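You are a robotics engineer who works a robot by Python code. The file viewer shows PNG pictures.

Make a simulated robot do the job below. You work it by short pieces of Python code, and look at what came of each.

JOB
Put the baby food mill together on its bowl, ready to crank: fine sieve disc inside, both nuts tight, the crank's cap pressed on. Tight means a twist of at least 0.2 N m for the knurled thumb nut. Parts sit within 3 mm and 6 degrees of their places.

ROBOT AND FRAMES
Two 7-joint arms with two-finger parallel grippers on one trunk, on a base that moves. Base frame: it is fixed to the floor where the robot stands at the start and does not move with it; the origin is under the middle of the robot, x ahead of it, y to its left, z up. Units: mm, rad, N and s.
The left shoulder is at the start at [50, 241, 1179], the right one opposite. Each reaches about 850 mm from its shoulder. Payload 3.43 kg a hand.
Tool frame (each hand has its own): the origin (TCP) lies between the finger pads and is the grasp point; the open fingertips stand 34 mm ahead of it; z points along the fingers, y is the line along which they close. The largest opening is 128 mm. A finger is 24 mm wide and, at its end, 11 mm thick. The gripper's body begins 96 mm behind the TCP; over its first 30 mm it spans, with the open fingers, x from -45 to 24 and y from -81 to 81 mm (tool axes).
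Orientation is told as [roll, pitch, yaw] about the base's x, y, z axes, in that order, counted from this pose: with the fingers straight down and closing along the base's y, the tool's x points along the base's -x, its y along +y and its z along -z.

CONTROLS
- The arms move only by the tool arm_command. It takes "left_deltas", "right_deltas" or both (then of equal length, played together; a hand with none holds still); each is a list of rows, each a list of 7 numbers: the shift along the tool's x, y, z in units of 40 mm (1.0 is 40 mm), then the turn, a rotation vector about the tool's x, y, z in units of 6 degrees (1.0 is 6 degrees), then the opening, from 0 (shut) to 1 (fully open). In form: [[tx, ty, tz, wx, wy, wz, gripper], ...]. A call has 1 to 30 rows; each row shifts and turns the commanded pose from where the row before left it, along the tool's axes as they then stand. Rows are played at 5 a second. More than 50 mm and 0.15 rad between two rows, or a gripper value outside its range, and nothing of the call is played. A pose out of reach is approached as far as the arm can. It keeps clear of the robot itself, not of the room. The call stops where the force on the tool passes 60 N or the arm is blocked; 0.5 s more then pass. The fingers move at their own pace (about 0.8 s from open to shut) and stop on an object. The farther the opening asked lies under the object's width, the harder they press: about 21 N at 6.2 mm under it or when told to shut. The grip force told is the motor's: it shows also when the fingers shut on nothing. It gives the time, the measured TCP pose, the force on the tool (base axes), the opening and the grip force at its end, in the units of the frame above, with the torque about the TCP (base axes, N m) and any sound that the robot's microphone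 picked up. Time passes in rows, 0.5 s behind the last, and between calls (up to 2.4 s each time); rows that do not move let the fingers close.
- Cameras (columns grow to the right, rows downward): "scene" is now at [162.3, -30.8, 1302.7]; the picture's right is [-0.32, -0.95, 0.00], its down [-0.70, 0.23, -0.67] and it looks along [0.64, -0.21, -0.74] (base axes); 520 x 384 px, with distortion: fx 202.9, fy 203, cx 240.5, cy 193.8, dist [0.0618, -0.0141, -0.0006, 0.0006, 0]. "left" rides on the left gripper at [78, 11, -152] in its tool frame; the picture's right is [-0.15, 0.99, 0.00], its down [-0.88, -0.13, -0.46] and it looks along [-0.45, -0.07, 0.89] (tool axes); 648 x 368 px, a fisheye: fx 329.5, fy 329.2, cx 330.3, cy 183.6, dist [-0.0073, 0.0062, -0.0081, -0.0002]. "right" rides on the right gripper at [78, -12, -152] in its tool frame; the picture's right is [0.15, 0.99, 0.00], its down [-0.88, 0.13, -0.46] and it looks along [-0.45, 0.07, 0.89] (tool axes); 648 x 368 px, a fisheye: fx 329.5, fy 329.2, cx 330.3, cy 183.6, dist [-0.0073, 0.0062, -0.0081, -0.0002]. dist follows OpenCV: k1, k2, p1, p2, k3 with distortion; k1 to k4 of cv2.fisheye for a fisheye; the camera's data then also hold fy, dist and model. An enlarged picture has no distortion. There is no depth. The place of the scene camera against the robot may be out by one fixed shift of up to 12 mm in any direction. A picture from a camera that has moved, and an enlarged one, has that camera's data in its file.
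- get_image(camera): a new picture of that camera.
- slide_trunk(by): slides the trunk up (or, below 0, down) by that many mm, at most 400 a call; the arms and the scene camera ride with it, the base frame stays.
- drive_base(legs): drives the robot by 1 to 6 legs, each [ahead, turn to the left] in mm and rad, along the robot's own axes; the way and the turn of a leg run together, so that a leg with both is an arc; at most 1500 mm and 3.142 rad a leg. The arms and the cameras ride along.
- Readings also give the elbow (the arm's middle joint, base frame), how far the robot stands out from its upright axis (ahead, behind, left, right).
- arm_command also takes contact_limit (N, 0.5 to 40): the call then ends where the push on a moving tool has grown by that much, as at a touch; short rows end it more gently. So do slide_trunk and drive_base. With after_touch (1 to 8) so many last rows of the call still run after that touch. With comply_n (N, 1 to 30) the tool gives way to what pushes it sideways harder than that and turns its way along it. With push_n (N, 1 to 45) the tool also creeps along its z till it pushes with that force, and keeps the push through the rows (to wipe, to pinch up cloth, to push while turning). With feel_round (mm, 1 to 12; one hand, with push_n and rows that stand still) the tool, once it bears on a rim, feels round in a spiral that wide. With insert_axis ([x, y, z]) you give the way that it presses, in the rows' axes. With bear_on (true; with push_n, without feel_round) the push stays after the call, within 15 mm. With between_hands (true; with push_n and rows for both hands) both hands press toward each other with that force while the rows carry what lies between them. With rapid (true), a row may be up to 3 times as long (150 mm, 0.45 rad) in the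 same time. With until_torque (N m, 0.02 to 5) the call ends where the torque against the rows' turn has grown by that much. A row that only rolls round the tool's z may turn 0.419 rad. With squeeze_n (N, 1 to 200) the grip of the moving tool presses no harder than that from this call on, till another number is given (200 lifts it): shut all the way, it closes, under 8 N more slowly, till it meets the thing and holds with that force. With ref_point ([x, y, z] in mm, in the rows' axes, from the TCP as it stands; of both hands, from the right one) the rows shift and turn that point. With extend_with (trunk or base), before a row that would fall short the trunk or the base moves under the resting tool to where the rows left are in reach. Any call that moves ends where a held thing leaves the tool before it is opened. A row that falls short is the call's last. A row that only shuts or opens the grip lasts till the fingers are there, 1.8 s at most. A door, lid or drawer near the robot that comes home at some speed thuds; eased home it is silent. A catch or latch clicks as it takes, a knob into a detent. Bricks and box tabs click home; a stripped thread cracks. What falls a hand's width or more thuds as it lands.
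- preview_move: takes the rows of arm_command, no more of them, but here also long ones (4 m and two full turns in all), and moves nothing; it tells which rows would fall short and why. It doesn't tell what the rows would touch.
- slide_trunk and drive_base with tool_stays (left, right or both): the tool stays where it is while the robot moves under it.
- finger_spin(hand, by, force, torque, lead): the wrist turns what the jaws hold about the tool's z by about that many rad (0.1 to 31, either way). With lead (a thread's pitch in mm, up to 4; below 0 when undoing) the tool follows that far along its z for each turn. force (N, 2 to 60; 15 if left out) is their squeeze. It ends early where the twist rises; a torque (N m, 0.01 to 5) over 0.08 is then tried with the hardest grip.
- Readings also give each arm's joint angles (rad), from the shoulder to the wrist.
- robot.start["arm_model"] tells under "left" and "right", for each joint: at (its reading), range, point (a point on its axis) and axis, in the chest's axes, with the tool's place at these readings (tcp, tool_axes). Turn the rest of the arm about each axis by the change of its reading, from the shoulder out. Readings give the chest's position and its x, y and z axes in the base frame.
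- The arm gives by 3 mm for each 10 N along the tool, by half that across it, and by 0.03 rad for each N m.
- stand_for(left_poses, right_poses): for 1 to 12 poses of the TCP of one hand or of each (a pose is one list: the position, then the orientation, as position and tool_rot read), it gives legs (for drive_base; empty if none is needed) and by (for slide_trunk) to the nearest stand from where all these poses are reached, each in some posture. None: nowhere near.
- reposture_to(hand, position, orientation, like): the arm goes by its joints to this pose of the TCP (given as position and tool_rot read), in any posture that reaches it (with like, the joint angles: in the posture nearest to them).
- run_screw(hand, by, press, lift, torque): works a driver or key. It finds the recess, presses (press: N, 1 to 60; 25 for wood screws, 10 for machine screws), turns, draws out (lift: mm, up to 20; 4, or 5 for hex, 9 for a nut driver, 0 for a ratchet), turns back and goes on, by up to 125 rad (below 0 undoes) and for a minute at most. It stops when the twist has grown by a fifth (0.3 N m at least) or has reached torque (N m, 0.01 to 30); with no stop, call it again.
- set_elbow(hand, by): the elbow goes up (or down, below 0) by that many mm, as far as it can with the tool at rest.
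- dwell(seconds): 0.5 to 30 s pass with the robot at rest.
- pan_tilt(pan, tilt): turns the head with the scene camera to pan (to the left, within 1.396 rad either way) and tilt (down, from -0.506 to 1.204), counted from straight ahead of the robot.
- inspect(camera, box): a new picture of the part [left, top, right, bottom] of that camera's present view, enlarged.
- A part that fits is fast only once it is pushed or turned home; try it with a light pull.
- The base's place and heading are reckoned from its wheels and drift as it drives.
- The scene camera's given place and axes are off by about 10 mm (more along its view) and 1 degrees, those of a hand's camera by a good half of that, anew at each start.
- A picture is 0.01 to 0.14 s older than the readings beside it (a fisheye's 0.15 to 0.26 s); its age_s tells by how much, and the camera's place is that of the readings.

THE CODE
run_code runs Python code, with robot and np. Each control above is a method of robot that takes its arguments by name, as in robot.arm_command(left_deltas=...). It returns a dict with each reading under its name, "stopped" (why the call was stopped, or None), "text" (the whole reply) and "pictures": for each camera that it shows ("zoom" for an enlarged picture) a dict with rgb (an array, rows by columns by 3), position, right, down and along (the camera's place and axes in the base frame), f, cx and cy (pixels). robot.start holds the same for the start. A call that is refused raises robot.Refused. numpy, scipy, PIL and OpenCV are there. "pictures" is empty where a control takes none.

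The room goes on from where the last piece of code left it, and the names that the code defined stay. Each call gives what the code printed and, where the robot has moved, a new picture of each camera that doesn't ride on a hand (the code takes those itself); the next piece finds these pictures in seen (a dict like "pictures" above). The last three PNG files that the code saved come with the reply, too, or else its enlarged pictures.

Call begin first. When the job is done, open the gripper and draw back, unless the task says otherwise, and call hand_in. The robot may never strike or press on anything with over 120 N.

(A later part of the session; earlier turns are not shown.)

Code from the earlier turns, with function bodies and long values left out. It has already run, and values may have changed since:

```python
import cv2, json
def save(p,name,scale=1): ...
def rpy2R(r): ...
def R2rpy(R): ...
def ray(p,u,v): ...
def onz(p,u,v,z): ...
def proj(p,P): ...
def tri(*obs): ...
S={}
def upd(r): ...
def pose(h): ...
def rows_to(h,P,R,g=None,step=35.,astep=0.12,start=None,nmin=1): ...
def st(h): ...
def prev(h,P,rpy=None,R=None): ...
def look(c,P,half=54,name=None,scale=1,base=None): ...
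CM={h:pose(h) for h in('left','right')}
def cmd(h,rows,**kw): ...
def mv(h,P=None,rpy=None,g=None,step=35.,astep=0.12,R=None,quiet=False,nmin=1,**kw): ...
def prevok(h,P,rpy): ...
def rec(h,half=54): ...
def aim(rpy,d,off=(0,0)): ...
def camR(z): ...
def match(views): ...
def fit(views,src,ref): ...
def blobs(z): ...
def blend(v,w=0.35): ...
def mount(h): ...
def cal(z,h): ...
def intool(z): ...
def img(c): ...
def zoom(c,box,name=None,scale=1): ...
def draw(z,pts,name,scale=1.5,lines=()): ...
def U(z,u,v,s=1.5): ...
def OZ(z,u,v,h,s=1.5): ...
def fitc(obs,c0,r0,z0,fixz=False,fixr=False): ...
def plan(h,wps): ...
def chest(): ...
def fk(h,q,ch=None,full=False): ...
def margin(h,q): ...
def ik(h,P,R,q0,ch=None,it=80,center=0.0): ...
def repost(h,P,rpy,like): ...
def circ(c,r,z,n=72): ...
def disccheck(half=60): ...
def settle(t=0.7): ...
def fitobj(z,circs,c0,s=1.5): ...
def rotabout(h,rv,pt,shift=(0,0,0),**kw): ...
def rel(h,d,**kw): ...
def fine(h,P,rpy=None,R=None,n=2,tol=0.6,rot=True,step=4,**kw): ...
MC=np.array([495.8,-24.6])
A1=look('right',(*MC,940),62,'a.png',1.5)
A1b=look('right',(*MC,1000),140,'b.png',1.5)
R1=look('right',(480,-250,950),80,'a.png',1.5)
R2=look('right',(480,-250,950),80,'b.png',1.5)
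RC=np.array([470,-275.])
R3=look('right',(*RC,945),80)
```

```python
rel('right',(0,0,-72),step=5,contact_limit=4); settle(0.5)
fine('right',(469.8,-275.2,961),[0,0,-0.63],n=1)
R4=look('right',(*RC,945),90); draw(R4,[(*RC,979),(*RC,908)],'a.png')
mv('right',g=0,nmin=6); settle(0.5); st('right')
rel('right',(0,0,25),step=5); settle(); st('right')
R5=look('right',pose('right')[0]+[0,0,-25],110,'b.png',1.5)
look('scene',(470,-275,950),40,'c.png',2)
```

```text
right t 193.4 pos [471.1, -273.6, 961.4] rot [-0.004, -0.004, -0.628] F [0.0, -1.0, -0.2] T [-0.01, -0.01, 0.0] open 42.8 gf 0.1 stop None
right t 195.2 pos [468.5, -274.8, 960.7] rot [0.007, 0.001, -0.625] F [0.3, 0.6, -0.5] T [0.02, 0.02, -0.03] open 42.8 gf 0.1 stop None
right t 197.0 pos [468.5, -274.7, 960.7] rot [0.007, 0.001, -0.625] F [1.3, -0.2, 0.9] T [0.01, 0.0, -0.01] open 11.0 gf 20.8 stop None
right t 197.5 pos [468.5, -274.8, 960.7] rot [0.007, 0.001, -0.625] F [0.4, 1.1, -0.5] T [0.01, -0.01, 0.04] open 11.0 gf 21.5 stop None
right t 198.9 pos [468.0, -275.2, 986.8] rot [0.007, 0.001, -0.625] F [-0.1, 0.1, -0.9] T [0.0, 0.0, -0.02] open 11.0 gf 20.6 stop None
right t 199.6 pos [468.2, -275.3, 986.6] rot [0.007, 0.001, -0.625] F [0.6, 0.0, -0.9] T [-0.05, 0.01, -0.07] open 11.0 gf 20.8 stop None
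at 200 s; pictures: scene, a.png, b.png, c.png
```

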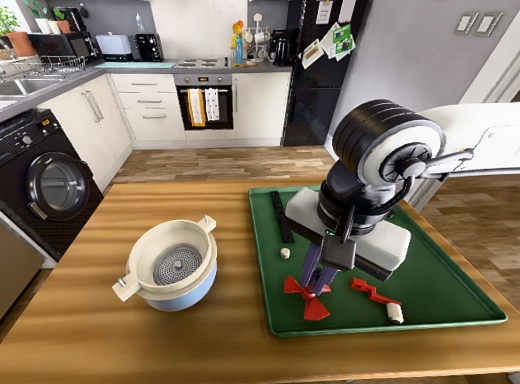

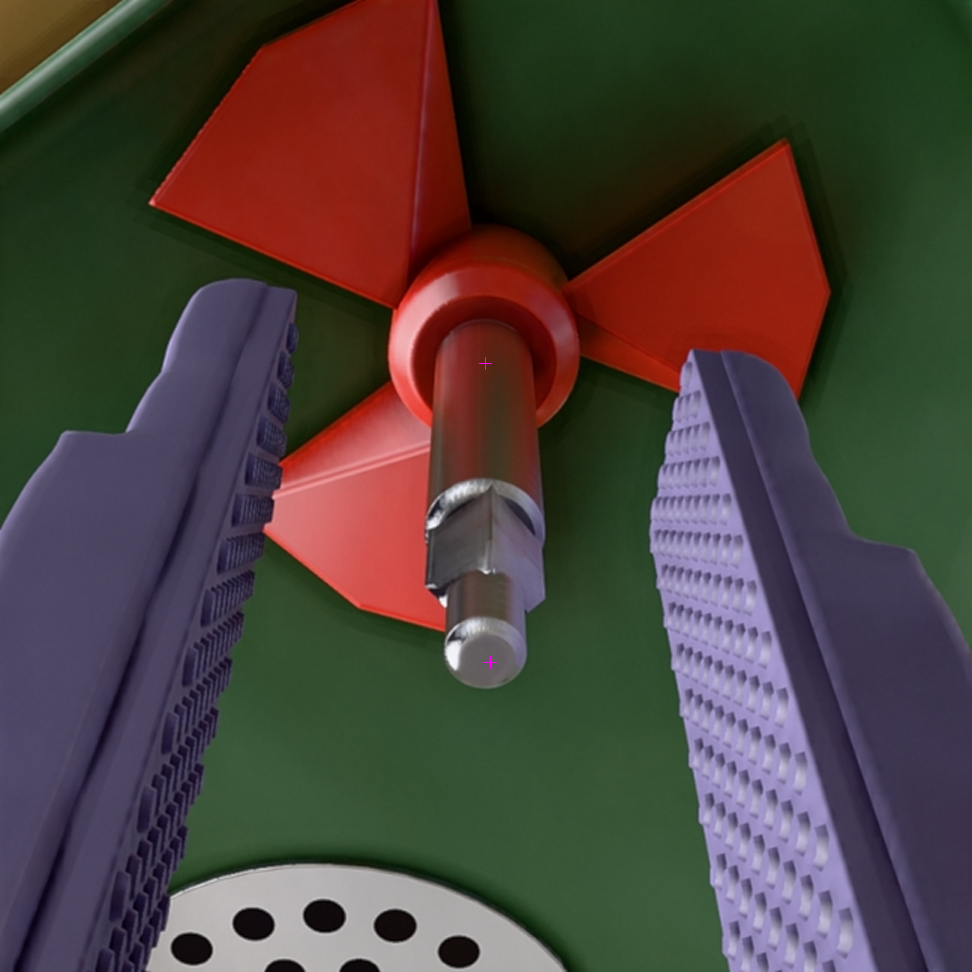

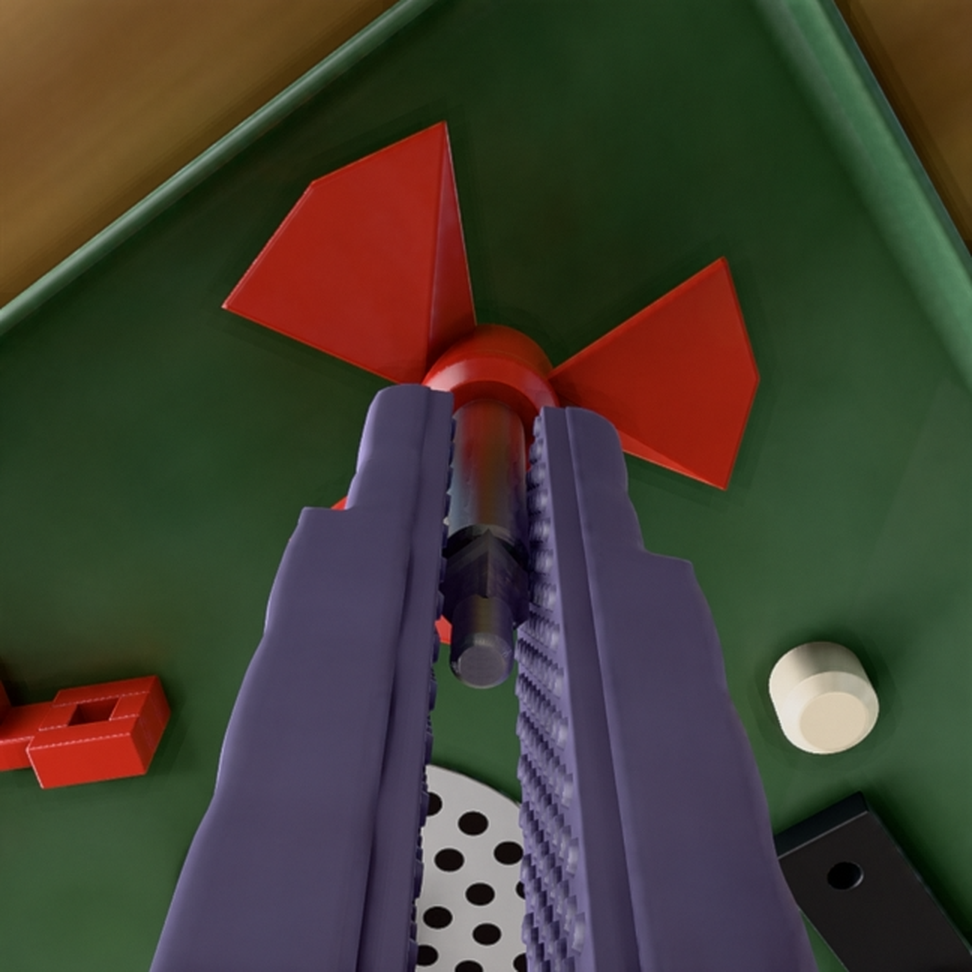

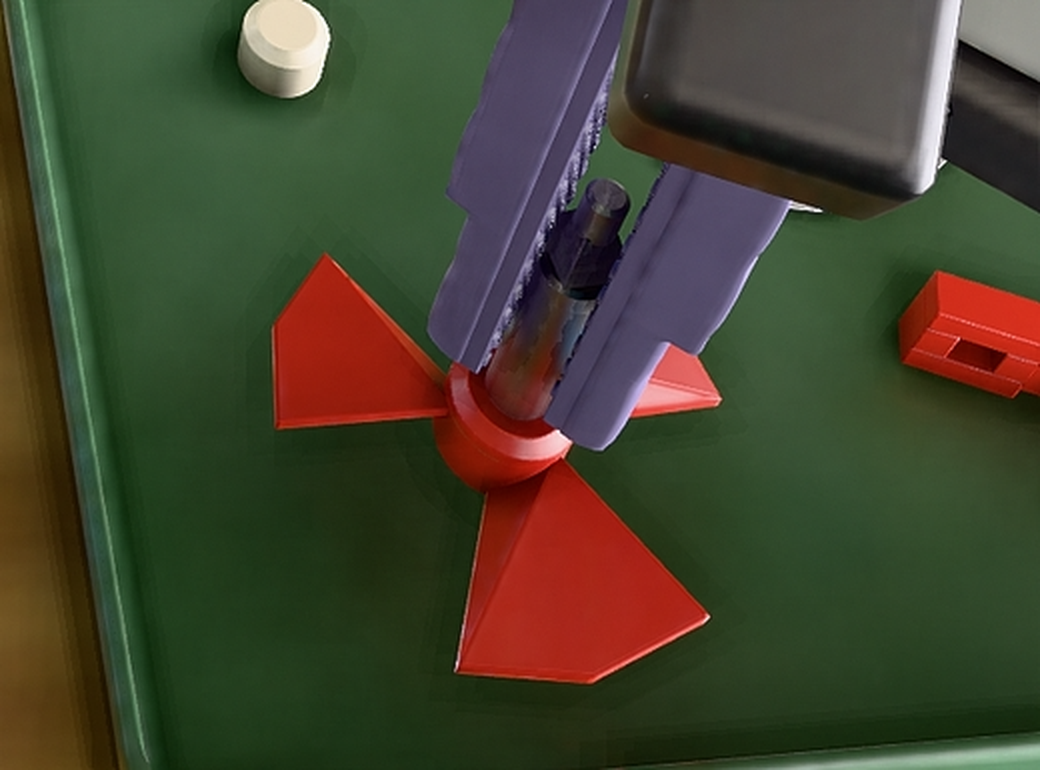

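```python
MC=np.array([495.3,-25.0]); T=MC-[1.05,-0.77]
mv('right',(468,-275,1125),step=20)
mv('right',(*T,1125),[0,0,-0.63],step=25)
mv('right',(*T,1070),[0,0,-0.63],step=8); settle(0.5); st('right')
fine('right',(*T,1035),[0,0,-0.63],n=1,contact_limit=4)
R6=look('right',(*MC,960),110); P=pose('right')[0]
draw(R6,[(*MC,P[2]+18.5),(*MC,P[2]-52.5)],'a.png',lines=[circ(MC,47,936.2),circ(MC,66.1,998.5),circ(MC,12,P[2]-53)])
look('scene',(*MC,960),45,'c.png',2)
```

```text
right t 201.4 pos [467.0, -271.9, 1124.7] rot [0.007, 0.001, -0.625] F [0.1, -0.1, -0.7] T [0.0, -0.04, -0.03] open 11.0 gf 20.7 stop None
right t 204.1 pos [493.8, -20.7, 1125.3] rot [0.001, -0.006, -0.628] F [0.3, -0.1, -1.0] T [0.0, -0.02, 0.01] open 11.0 gf 21.2 stop None
right t 205.9 pos [492.1, -21.9, 1071.1] rot [0.0, -0.006, -0.627] F [0.8, 0.4, -0.6] T [-0.02, 0.0, 0.02] open 11.0 gf 21.3 stop None
right t 206.4 pos [492.1, -21.9, 1071.1] rot [0.0, -0.006, -0.627] F [0.2, 0.0, -0.2] T [0.01, 0.0, -0.03] open 11.0 gf 21.0 stop None
right t 209.3 pos [496.1, -23.4, 1033.4] rot [0.0, -0.004, -0.637] F [-0.7, -0.3, -0.3] T [-0.01, -0.02, 0.0] open 11.0 gf 20.7 stop None
at 209 s; pictures: scene, a.png, c.png
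```

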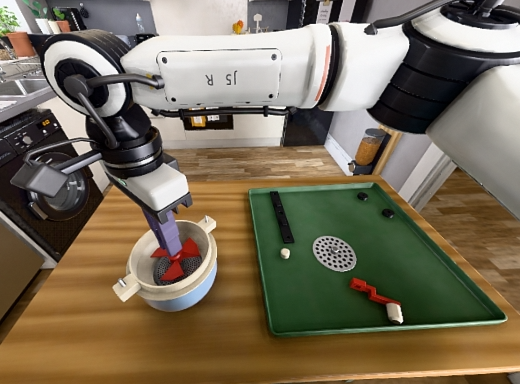

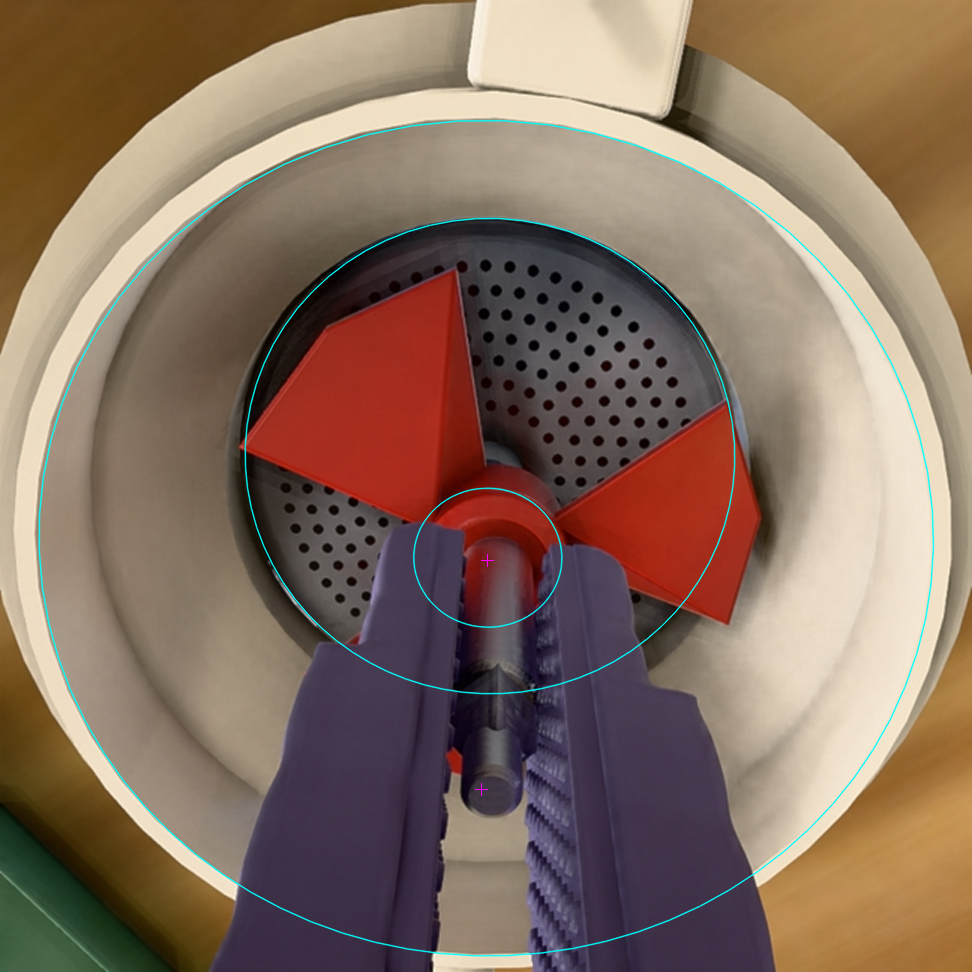

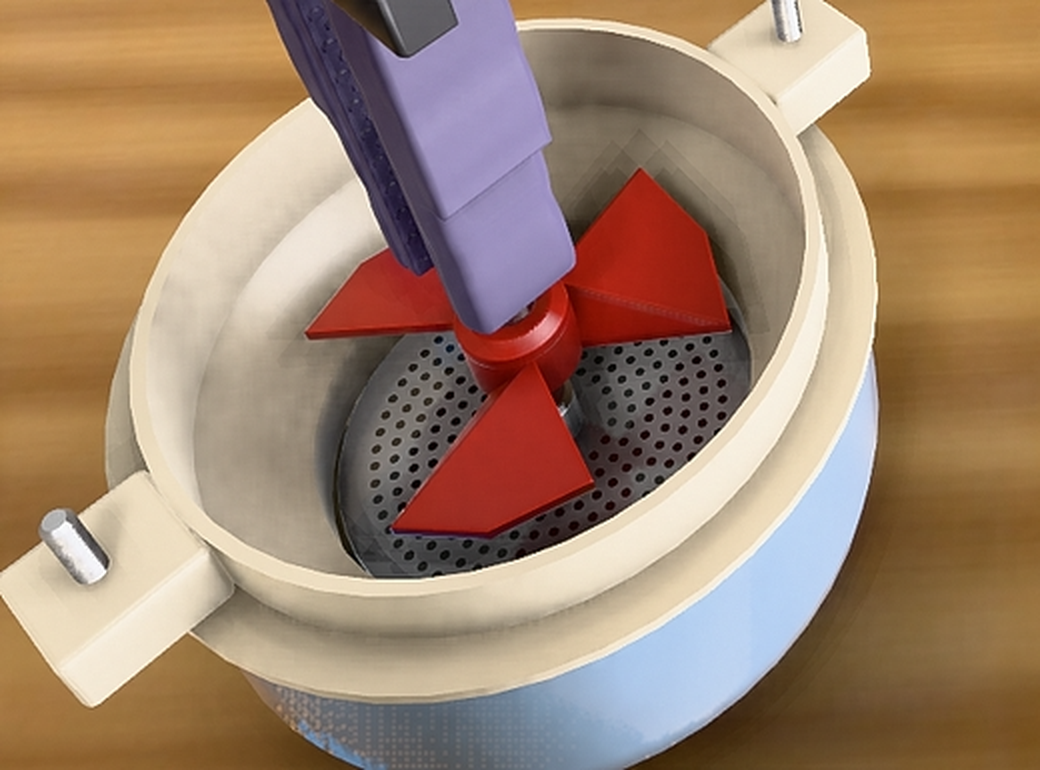

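```python
rel('right',(-1.4,-0.7,-8),step=2); settle(0.5); st('right')
r=rel('right',(0,0,-20),step=1.5,contact_limit=4)
settle(); st('right')
R7=look('right',(*MC,960),110); P=pose('right')[0]
draw(R7,[(*MC,P[2]+18.5),(*MC,P[2]-52.5)],'a.png',lines=[circ(MC,47,936.2),circ(MC,66.1,998.5),circ(MC,12,P[2]-53)])
look('scene',(*MC,960),45,'c.png',2)
```

```text
right t 210.7 pos [493.1, -27.0, 1024.7] rot [0.002, -0.005, -0.637] F [-0.2, -0.3, -1.0] T [0.01, 0.02, -0.04] open 11.0 gf 21.0 stop None
right t 211.2 pos [493.0, -26.9, 1024.7] rot [0.001, -0.004, -0.636] F [0.2, 0.6, -1.1] T [0.02, 0.02, 0.0] open 11.0 gf 20.9 stop None
(resync)
right t 214.8 pos [493.4, -26.9, 1008.8] rot [0.001, -0.004, -0.637] F [-0.4, 0.7, 1.6] T [0.05, 0.08, -0.02] open 11.0 gf 20.9 stop stopped in row 14 (right hand): the force on the tool changed by as much as was asked; the commanded pose now lies on the row's line, as far along as the tool got
ERR 3.3 t: 214.8
 ... head pan, tilt: [-0.201, 0.702]
stopped in row 14 (right hand): the force on the tool changed by as much as was asked; the commanded pose now lies on the row's line, as far along as the tool got
right t 215.5 pos [493.3, -26.9, 1008.8] rot [0.0, -0.004, -0.636] F [0.1, 0.1, 0.5] T [0.02, 0.06, 0.02] open 11.0 gf 20.9 stop None
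at 215 s; pictures: scene, a.png, c.png
```

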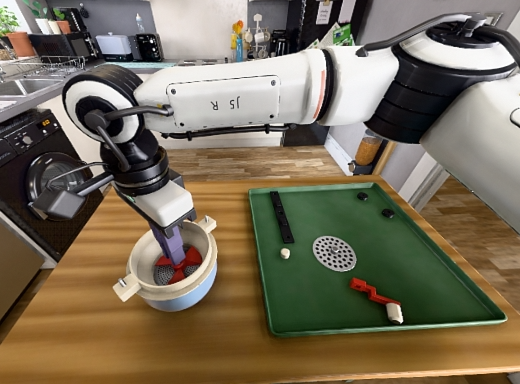

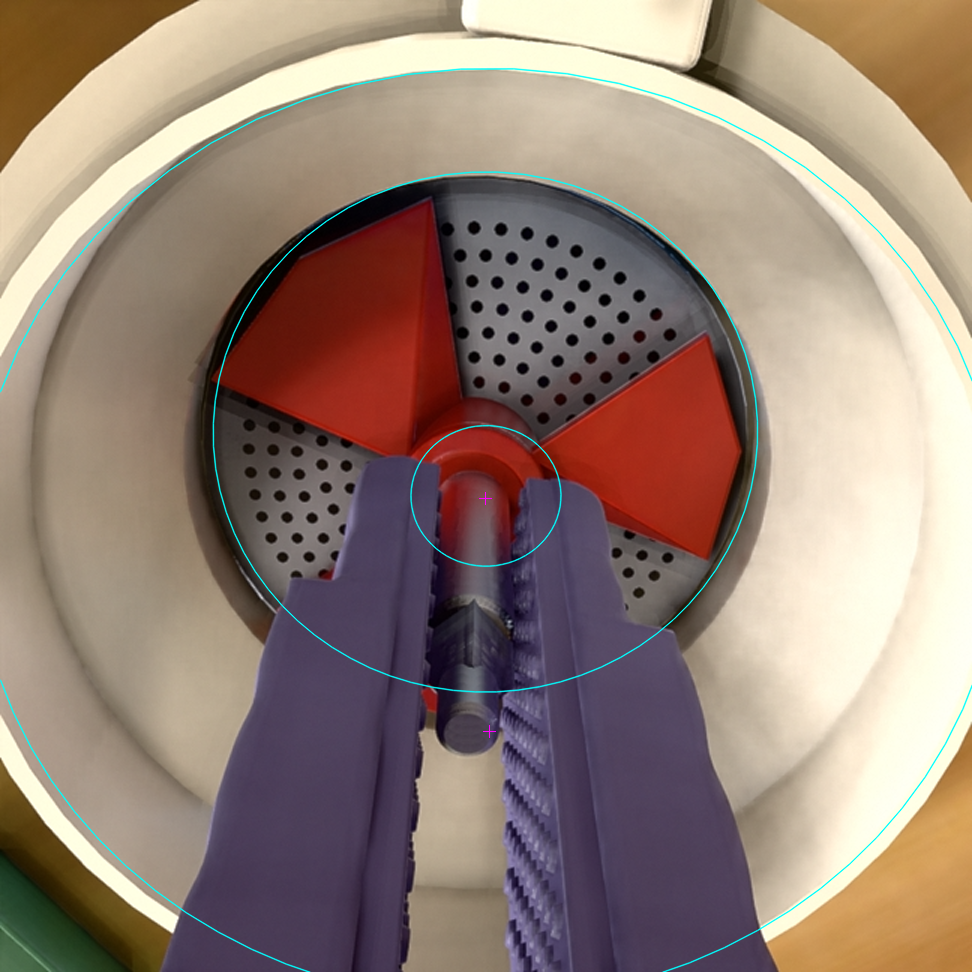

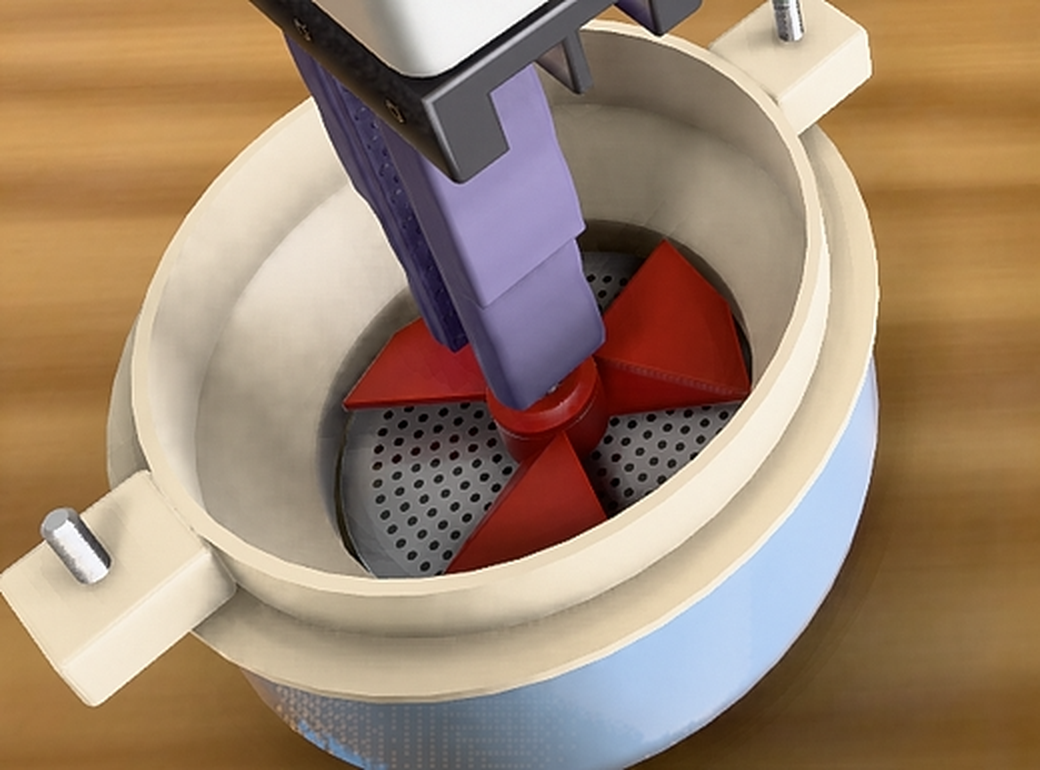

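```python
mv('right',g=0.25,nmin=4)
rel('right',(0,0,75),step=5,quiet=True); settle(0.5); st('right')
A1=look('right',(*MC,990),130,'a.png',1.5)
log=[]
for d in [(1,0,0),(1,0,0),(1,0,0),(-1,0,0),(-1,0,0),(-1,0,0),(0,1,0),(0,1,0),(0,1,0),(0,-1,0),(0,-1,0),(0,-1,0),(0,0,-1),(0,0,-1),(0,0,-3),(0,0,-3),(0,0,3),(0,0,3)]:
    p0=pose('right')[0]; q0=np.array(S['right_joint angles'])
    rel('right',d,nmin=2,quiet=True); settle(0.5)
    print(d,pose('right')[0]-p0,'meas-cmd',pose('right')[0]-CM['right'][0],'dq',((np.array(S['right_joint angles'])-q0)*1000).round())
```

```text
right t 216.8 pos [493.4, -26.9, 1008.8] rot [0.0, -0.004, -0.636] F [1.0, -0.6, 0.2] T [-0.01, -0.03, 0.0] open 31.9 gf 0.1 stop None
right t 220.7 pos [492.9, -27.3, 1082.1] rot [0.0, -0.004, -0.636] F [0.2, 0.0, -0.8] T [-0.01, -0.01, 0.03] open 31.9 gf 0.0 stop None
(1, 0, 0) [1.7 0.7 0.9] meas-cmd [ 0.2  0.3 -0.8] dq [ 0.  3.  0. -2. -2.  0. -5.]
(1, 0, 0) [1.5 1.2 0.2] meas-cmd [ 0.7  1.5 -0.6] dq [-3. -3. -2. -8. -3.  0. -7.]
(1, 0, 0) [ 1.5 -1.4 -0.4] meas-cmd [ 1.2  0.1 -1. ] dq [ 0.  0.  0. -4.  0.  2. -4.]
(-1, 0, 0) [ 0.4 -0.3 -0.7] meas-cmd [ 2.6 -0.2 -1.7] dq [0. 1. 0. 4. 0. 0. 4.]
(-1, 0, 0) [-1.6  2.1  1.7] meas-cmd [2.  1.9 0. ] dq [ 1. -1.  2.  1.  1.  0.  2.]
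(-1, 0, 0) [-1.9 -0.5  0.7] meas-cmd [1.1 1.4 0.7] dq [ 0. -2.  0.  0.  2.  0.  5.]
(0, 1, 0) [ 0.   0.  -0.1] meas-cmd [1.1 0.4 0.6] dq [0. 0. 0. 0. 0. 0. 0.]
(0, 1, 0) [ 0.   1.7 -1.2] meas-cmd [ 1.1  1.1 -0.6] dq [ 0. -4.  0. -3. -2.  0. -2.]
(0, 1, 0) [-0.9  0.1  0.2] meas-cmd [ 0.2  0.2 -0.4] dq [ 0. -3.  0. -4.  0.  0.  0.]
(0, -1, 0) [ 0.7  0.7 -1.1] meas-cmd [ 0.9  1.9 -1.5] dq [-1.  0.  0.  2. -1. -2.  0.]
(0, -1, 0) [-0.9 -1.6  1.2] meas-cmd [ 0.   1.3 -0.3] dq [1. 5. 1. 7. 1. 2. 4.]
(0, -1, 0) [-0.4 -0.3 -0.3] meas-cmd [-0.4  2.  -0.6] dq [0. 4. 0. 4. 0. 0. 0.]
(0, 0, -1) [ 1.4 -1.2 -0.4] meas-cmd [1.  0.8 0. ] dq [-1.  0. -1.  1.  0. -2.  1.]
(0, 0, -1) [ 0.   1.7 -1.9] meas-cmd [ 1.   2.5 -0.9] dq [-2. -2. -2. -1. -1. -2.  0.]
(0, 0, -3) [-1.2 -0.8 -1.1] meas-cmd [-0.2  1.7  1. ] dq [-4.  0. -2.  3. -4. -3.  0.]
(0, 0, -3) [-0.5 -0.6 -4.6] meas-cmd [-0.7  1.1 -0.6] dq [-5.  5. -3.  9. -3. -7.  4.]
(0, 0, 3) [1.2 0.8 3.5] meas-cmd [ 0.5  1.9 -0.1] dq [ 5. -2.  3. -5.  3.  7. -2.]
(0, 0, 3) [ 0.1 -2.1  2.2] meas-cmd [ 0.6 -0.2 -0.9] dq [ 4.  0.  4. -4.  2.  3. -2.]
at 241 s; pictures: scene, a.png
```

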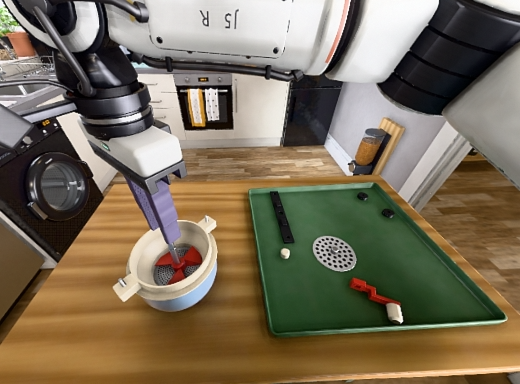

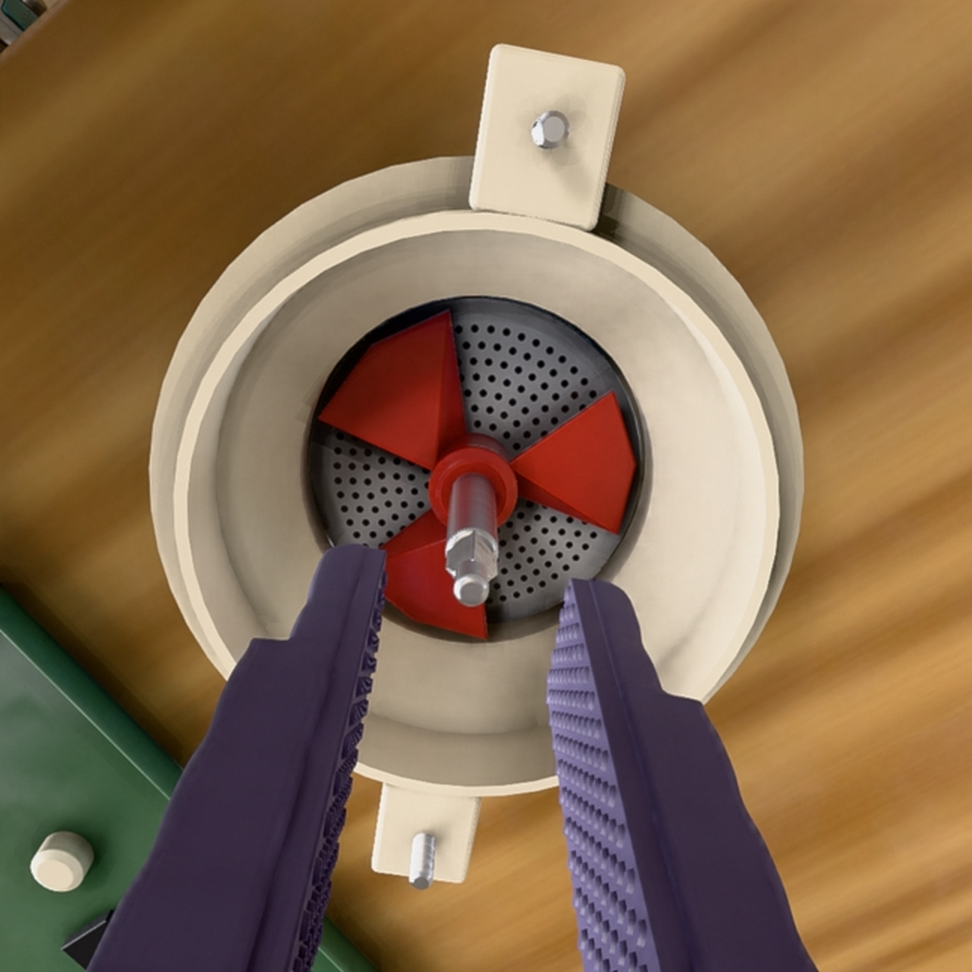

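```python
p=img('right'); u,v=proj(p,(*MC,1005))[0]; box=[u-60,v-70,u+60,v+50]
def gray(z): return cv2.cvtColor(z['rgb'],cv2.COLOR_RGB2GRAY).astype(np.float32)
z0=zoom('right',box); g0=gray(z0); u0,v0=proj(z0,(*MC,1020))[0]; u0,v0=int(u0),int(v0)
tm=g0[v0-45:v0+45,u0-35:u0+35]; c0=CM['right'][0].copy(); p0=pose('right')[0]
X0=onz(z0,u0,v0,1020)
for d in [(1,0,0),(1,0,0),(1,0,0),(-1,0,0),(-1,0,0),(-1,0,0),(0,1,0),(0,1,0),(0,1,0),(0,-1,0),(0,-1,0),(0,-1,0),(3,0,0),(-3,0,0),(0,-3,0),(0,3,0)]:
    rel('right',d,nmin=2,quiet=True); settle(0.5)
    z=zoom('right',box); m=cv2.matchTemplate(gray(z),tm,cv2.TM_CCOEFF_NORMED); j,i=np.unravel_index(m.argmax(),m.shape)
    X1=onz(z0,i+35,j+45,1020)
    print('cmd',CM['right'][0]-c0,'read',pose('right')[0]-p0,'true',(X0-X1)[:2])
save(z,'a.png')
```

```text
cmd [1. 0. 0.] read [ 1.3  1.3 -0.2] true [0.96  0.076]
cmd [2. 0. 0.] read [1.7 2.6 0.5] true [2.451 0.881]
cmd [3. 0. 0.] read [1.7 2.6 0.4] true [2.511 0.705]
cmd [2. 0. 0.] read [ 1.5  1.4 -0.1] true [1.436 0.693]
cmd [1. 0. 0.] read [ 2.   0.7 -0.9] true [ 0.601 -0.314]
cmd [0. 0. 0.] read [0.5 2.3 0.6] true [0.356 0.971]
cmd [0. 1. 0.] read [-0.7  3.4  1.9] true [0.232 1.906]
cmd [0. 2. 0.] read [-0.2  2.5  0.7] true [-0.732  1.833]
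cmd [0. 3. 0.] read [-0.9  4.  -1.3] true [-1.162  3.078]
cmd [0. 2. 0.] read [-0.7  3.3  0.1] true [0.59  2.588]
cmd [0. 1. 0.] read [0.1 1.8 0.4] true [0.537 0.731]
cmd [0. 0. 0.] read [-0.6  0.5  1.5] true [-0.122  0.353]
cmd [3. 0. 0.] read [ 2.1  0.9 -0.4] true [ 2.215 -0.149]
cmd [0. 0. 0.] read [ 0.9  0.8 -0.5] true [ 0.122 -0.353]
cmd [ 0. -3.  0.] read [ 0.8 -2.8  0.4] true [ 0.375 -3.652]
cmd [0. 0. 0.] read [0.  0.9 0.1] true [0. 0.]
at 259 s; pictures: scene, a.png
```

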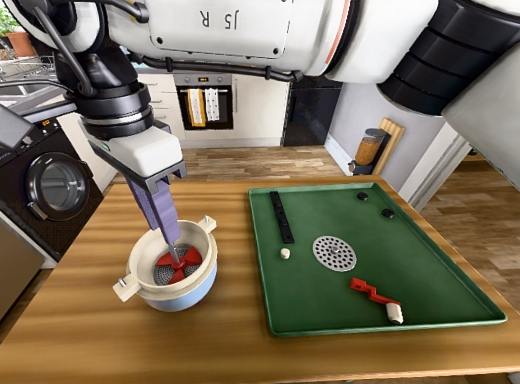

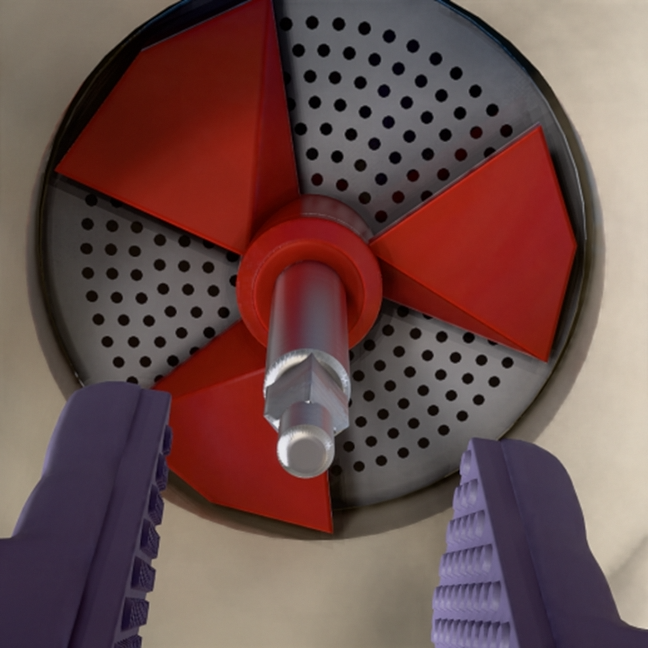

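```python
mv('right',(500,-40,1120),step=10)
mv('right',(690,-235,1060),[0,0,0.1],g=0.6,step=25); settle(); st('right')
G1=look('right',(690,-230,895),110,'a.png',1.5)
print(plan('right',[((690,-330,1050),[0,0,1.0])]),plan('right',[((690,-220,1050),[0,0,-1.4])]))
mv('right',(690,-180,1050),[0,0,-1.4],g=1,step=25); settle(); st('right')
G2=look('right',(690,-230,895),125,'b.png',1.5)
look('scene',(690,-230,895),45,'c.png',2)
```

```text
right t 260.9 pos [500.8, -39.1, 1119.0] rot [-0.001, -0.003, -0.634] F [0.8, 0.2, 0.2] T [0.01, -0.02, -0.02] open 31.9 gf 0.0 stop None
right t 263.7 pos [690.6, -233.9, 1059.4] rot [-0.002, 0.007, 0.106] F [-0.9, -0.4, 0.8] T [0.0, 0.0, 0.02] open 76.7 gf 0.1 stop None
right t 264.4 pos [690.6, -233.9, 1059.6] rot [-0.003, 0.004, 0.106] F [-0.3, -0.6, -0.1] T [-0.04, -0.02, 0.03] open 76.7 gf 0.0 stop None
right hand would fall short: row 4 (row 4: joint 7 at its end (1 is at the shoulder); short by 16.0 mm and 0.157 rad; another posture of the arm reaches the last pose; with extend_with the robot looks for a place from which the rows are in reach) every row is in reach
right t 267.4 pos [691.6, -177.7, 1048.4] rot [-0.007, 0.0, -1.397] F [0.4, 0.1, 0.6] T [0.02, 0.01, 0.01] open 127.8 gf 0.0 stop None
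right t 268.1 pos [691.7, -178.1, 1048.5] rot [-0.006, -0.001, -1.393] F [0.2, -0.4, 0.5] T [-0.03, -0.01, 0.01] open 127.8 gf 0.0 stop None
at 268 s; pictures: scene, a.png, b.png, c.png
```

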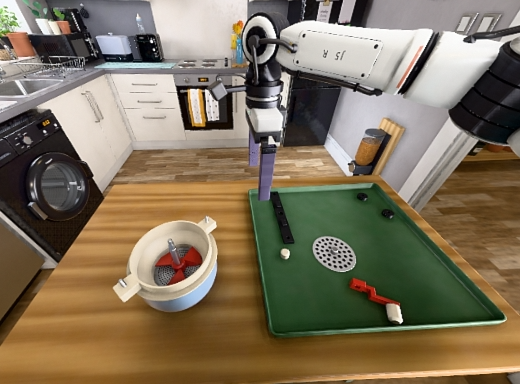

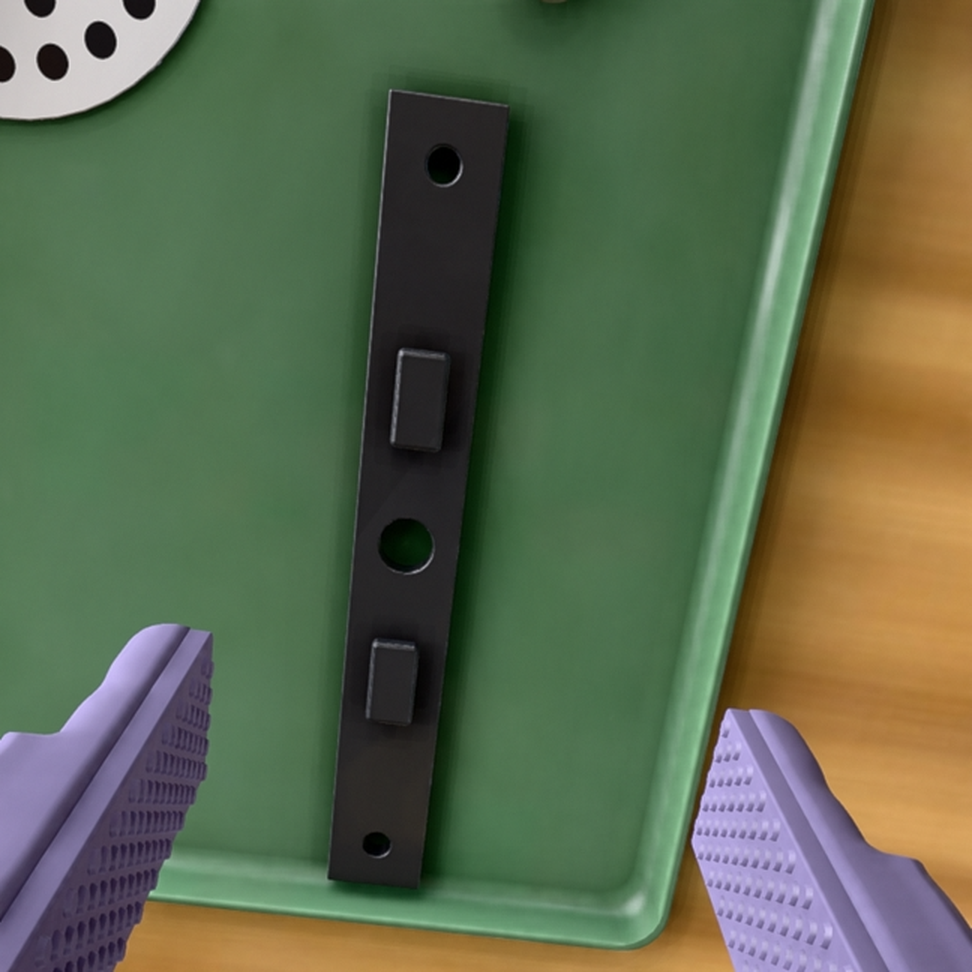

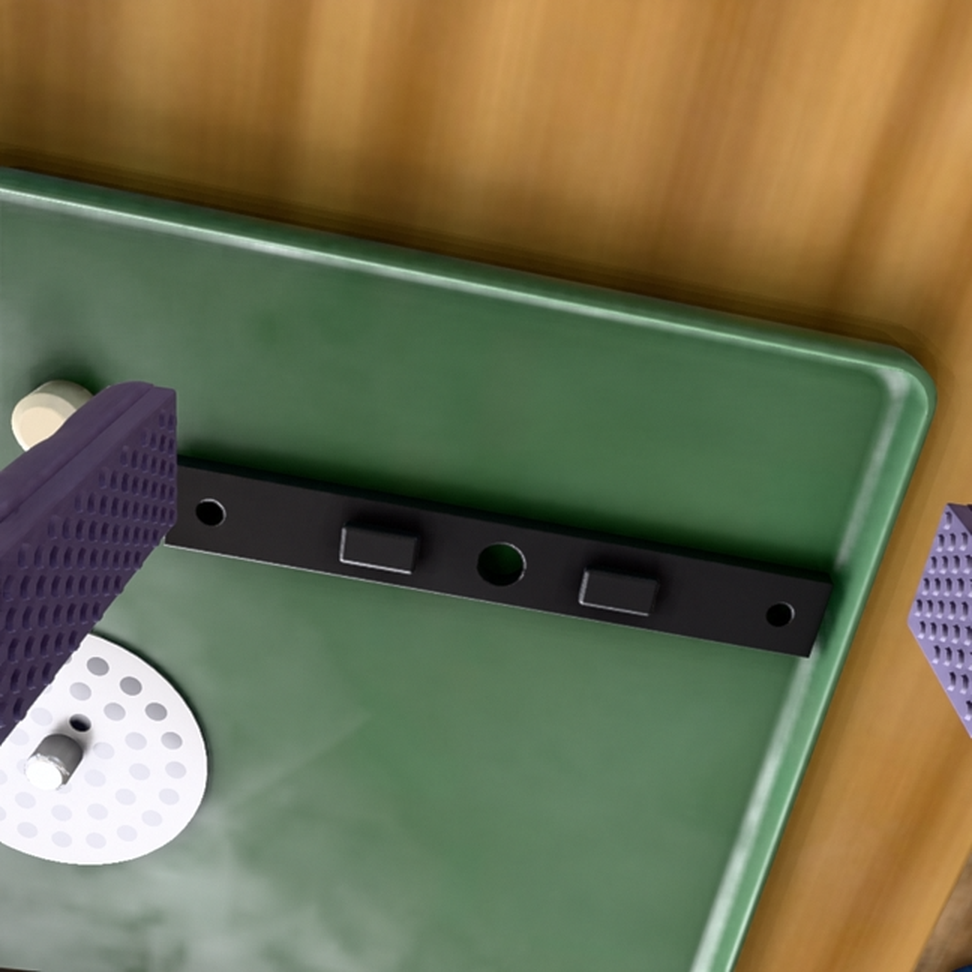

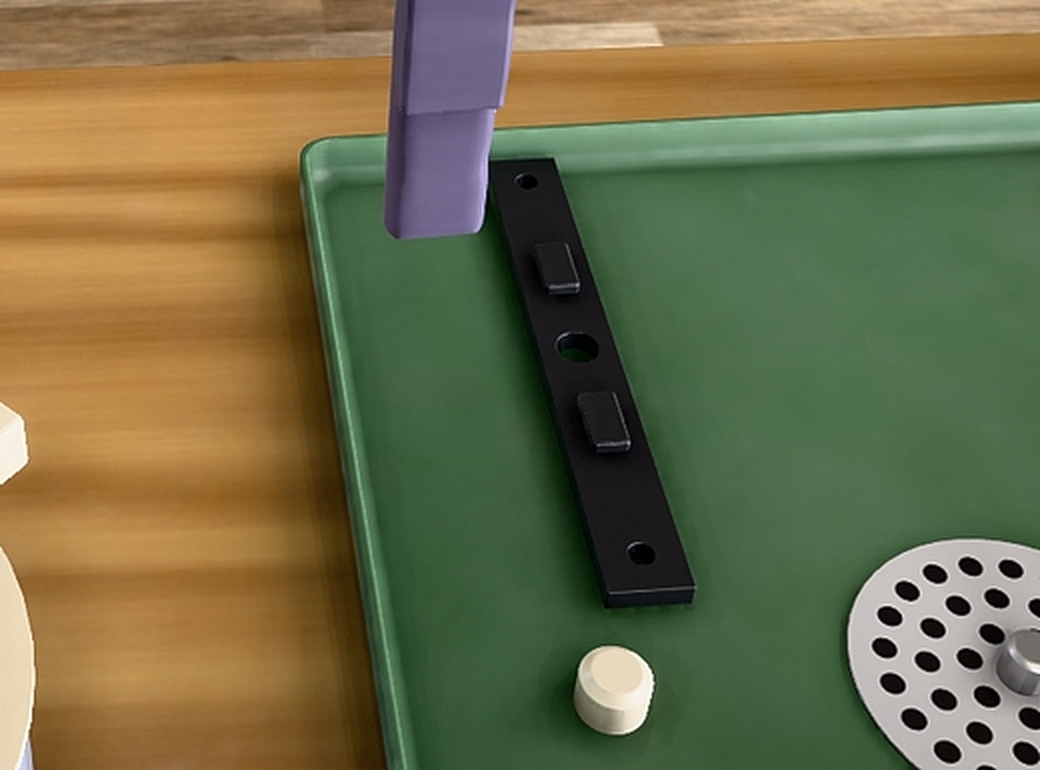

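```python
h1=tri(U(G1,444,164),U(G2,210,512)); h0=tri(U(G1,406,545),U(G2,501,564)); h2=tri(U(G1,376,844),U(G2,779,615))
print(h1,h0,h2,np.linalg.norm(h1[0]-h2[0]))
zb=895
H=[OZ(G1,444,164,zb),OZ(G1,406,545,zb),OZ(G1,376,844,zb)]; print(H,np.linalg.norm(H[0]-H[2]))
print('w',np.linalg.norm(OZ(G1,389,90,zb)-OZ(G1,510,106,zb)),'hole',np.linalg.norm(OZ(G1,426,164,zb)-OZ(G1,462,164,zb)),np.linalg.norm(OZ(G1,378,545,zb)-OZ(G1,434,545,zb)))
print('rib',tri(U(G1,391,446),U(G2,413,574)),tri(U(G1,365,719),U(G2,652,616)))
d=H[2]-H[0]; bya=np.arctan2(d[1],d[0]); print(bya)
```

```text
(array([ 612.247, -259.148,  895.798]), [0.5, 0.5]) (array([ 695.799, -247.701,  896.067]), [0.4, 0.4]) (array([ 778.868, -236.355,  897.131]), [0.4, 0.4]) 168.17849069258708
[array([ 612.669, -259.32 ,  895.   ]), array([ 696.508, -247.822,  895.   ]), array([ 780.474, -236.356,  895.   ])] 169.36943090066762
w 26.133549234865654 hole 7.892911077187404 13.97179249247018
rib (array([ 672.429, -256.611,  901.188]), [0.6, 0.6]) (array([ 742.405, -247.54 ,  899.849]), [0.2, 0.2])
0.13600583446719114
at 268 s; pictures: none, as the robot has not moved
```

```python
BB=np.array([696.4,-247.8])
mv('right',(*BB,1000),[0,0,bya],g=0.33,step=20)
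mv('right',(*BB,950),[0,0,bya],step=6); settle(0.5); st('right')
G3=look('right',(*(BB-[30,4]),895),115); draw(G3,[H[0],H[1],H[2],(*pose('right')[0][:2],895)],'a.png')
```

```text
right t 271.3 pos [695.8, -246.5, 996.9] rot [0.002, 0.002, 0.138] F [0.4, 0.3, 0.2] T [0.0, 0.02, 0.0] open 42.2 gf 0.1 stop None
right t 273.5 pos [698.1, -246.6, 948.2] rot [0.003, 0.002, 0.138] F [-1.0, 0.3, 0.4] T [0.01, 0.0, 0.0] open 42.2 gf 0.1 stop None
right t 274.0 pos [698.1, -246.6, 948.5] rot [0.003, 0.002, 0.138] F [-1.0, 0.0, 0.8] T [-0.04, -0.01, 0.0] open 42.2 gf 0.1 stop None
at 274 s; pictures: scene, a.png
```

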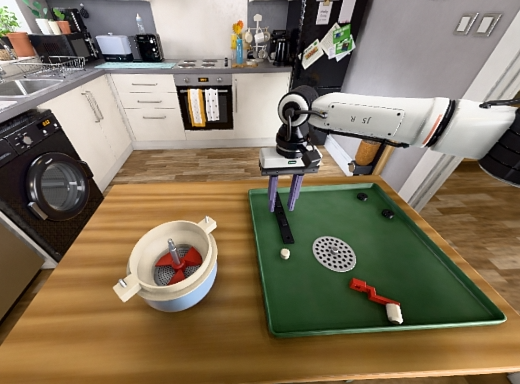

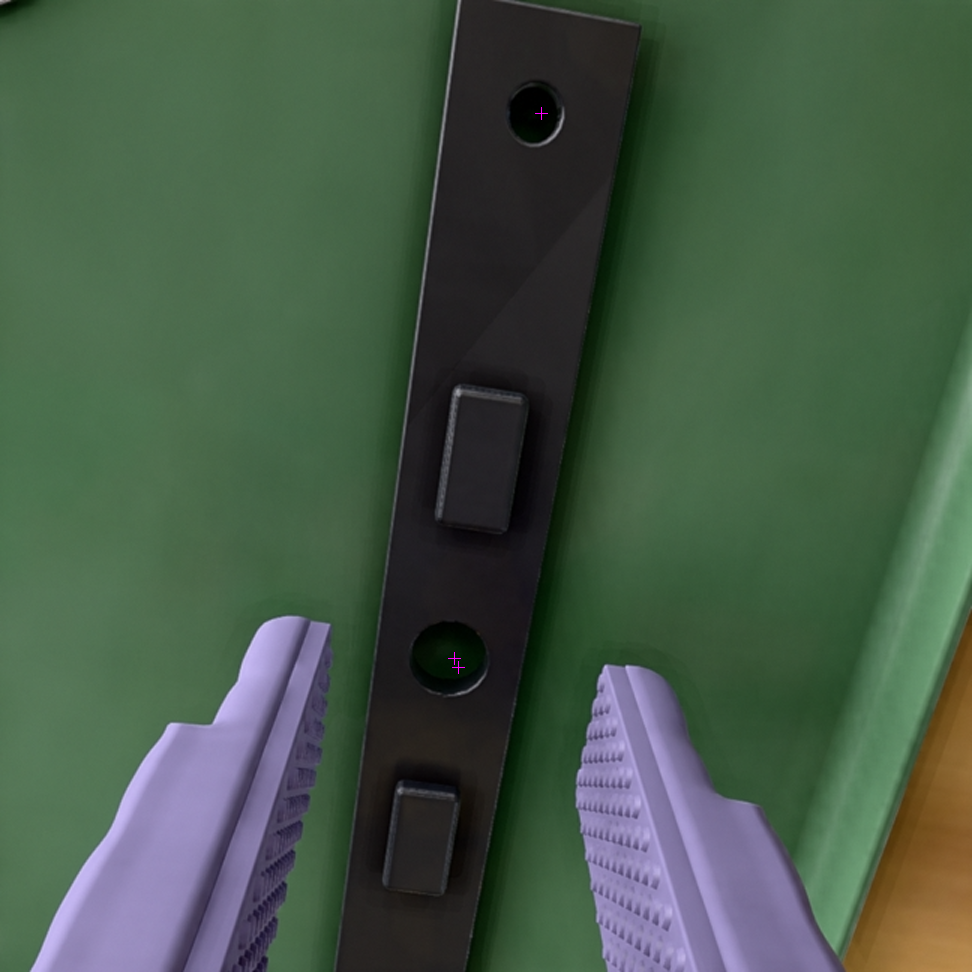

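```python
c=OZ(G3,450,658,894.5); d=c-G3['tool'][0]; print(d)
rel('right',(d[0],d[1],-12),step=3,quiet=True)
r=rel('right',(0,0,-19),step=1.5,contact_limit=3); settle(0.5); st('right')
rel('right',(0,0,1.0),nmin=2); 
mv('right',g=0,nmin=6); settle(0.5); st('right')
rel('right',(0,0,30),step=4); settle(); st('right')
P,R=pose('right')
G4=look('right',P+R@[25,0,30],140,'a.png',1.5)
look('scene',(690,-245,920),45,'c.png',2)
```

```text
[ -0.895  -1.949 -53.974]
(resync)
right t 278.1 pos [696.2, -248.0, 924.0] rot [0.002, 0.002, 0.138] F [0.1, -0.1, 1.0] T [0.0, 0.01, -0.02] open 42.2 gf 0.2 stop stopped in row 11 (right hand): the force on the tool changed by as much as was asked; the commanded pose now lies on the row's line, as far along as the tool got
ERR 5.3 t: 278.1
 ... head pan, tilt: [-0.201, 0.702]
stopped in row 11 (right hand): the force on the tool changed by as much as was asked; the commanded pose now lies on the row's line, as far along as the tool got
right t 278.6 pos [696.2, -248.0, 924.0] rot [0.002, 0.002, 0.138] F [0.4, -0.3, 0.7] T [0.0, -0.02, 0.0] open 42.2 gf 0.3 stop None
right t 279.2 pos [696.8, -247.5, 924.3] rot [0.003, 0.002, 0.138] F [0.9, -0.2, 0.0] T [0.01, 0.0, -0.05] open 42.2 gf 0.1 stop None
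right t 281.0 pos [696.8, -247.5, 924.4] rot [0.003, 0.002, 0.138] F [0.1, 0.0, -0.1] T [-0.04, -0.01, -0.03] open 25.6 gf 20.8 stop None
right t 281.5 pos [696.8, -247.5, 924.4] rot [0.003, 0.002, 0.138] F [0.1, -0.4, 0.0] T [-0.02, -0.03, 0.03] open 25.6 gf 21.2 stop None
right t 283.5 pos [695.3, -250.0, 952.4] rot [0.003, 0.002, 0.138] F [0.2, -0.1, -0.7] T [0.0, -0.02, 0.0] open 25.6 gf 21.0 stop None
right t 284.2 pos [695.5, -250.0, 952.3] rot [0.003, 0.002, 0.138] F [0.5, -0.3, -1.3] T [0.01, 0.0, 0.01] open 25.6 gf 20.6 stop None
at 284 s; pictures: scene, a.png, c.png
```

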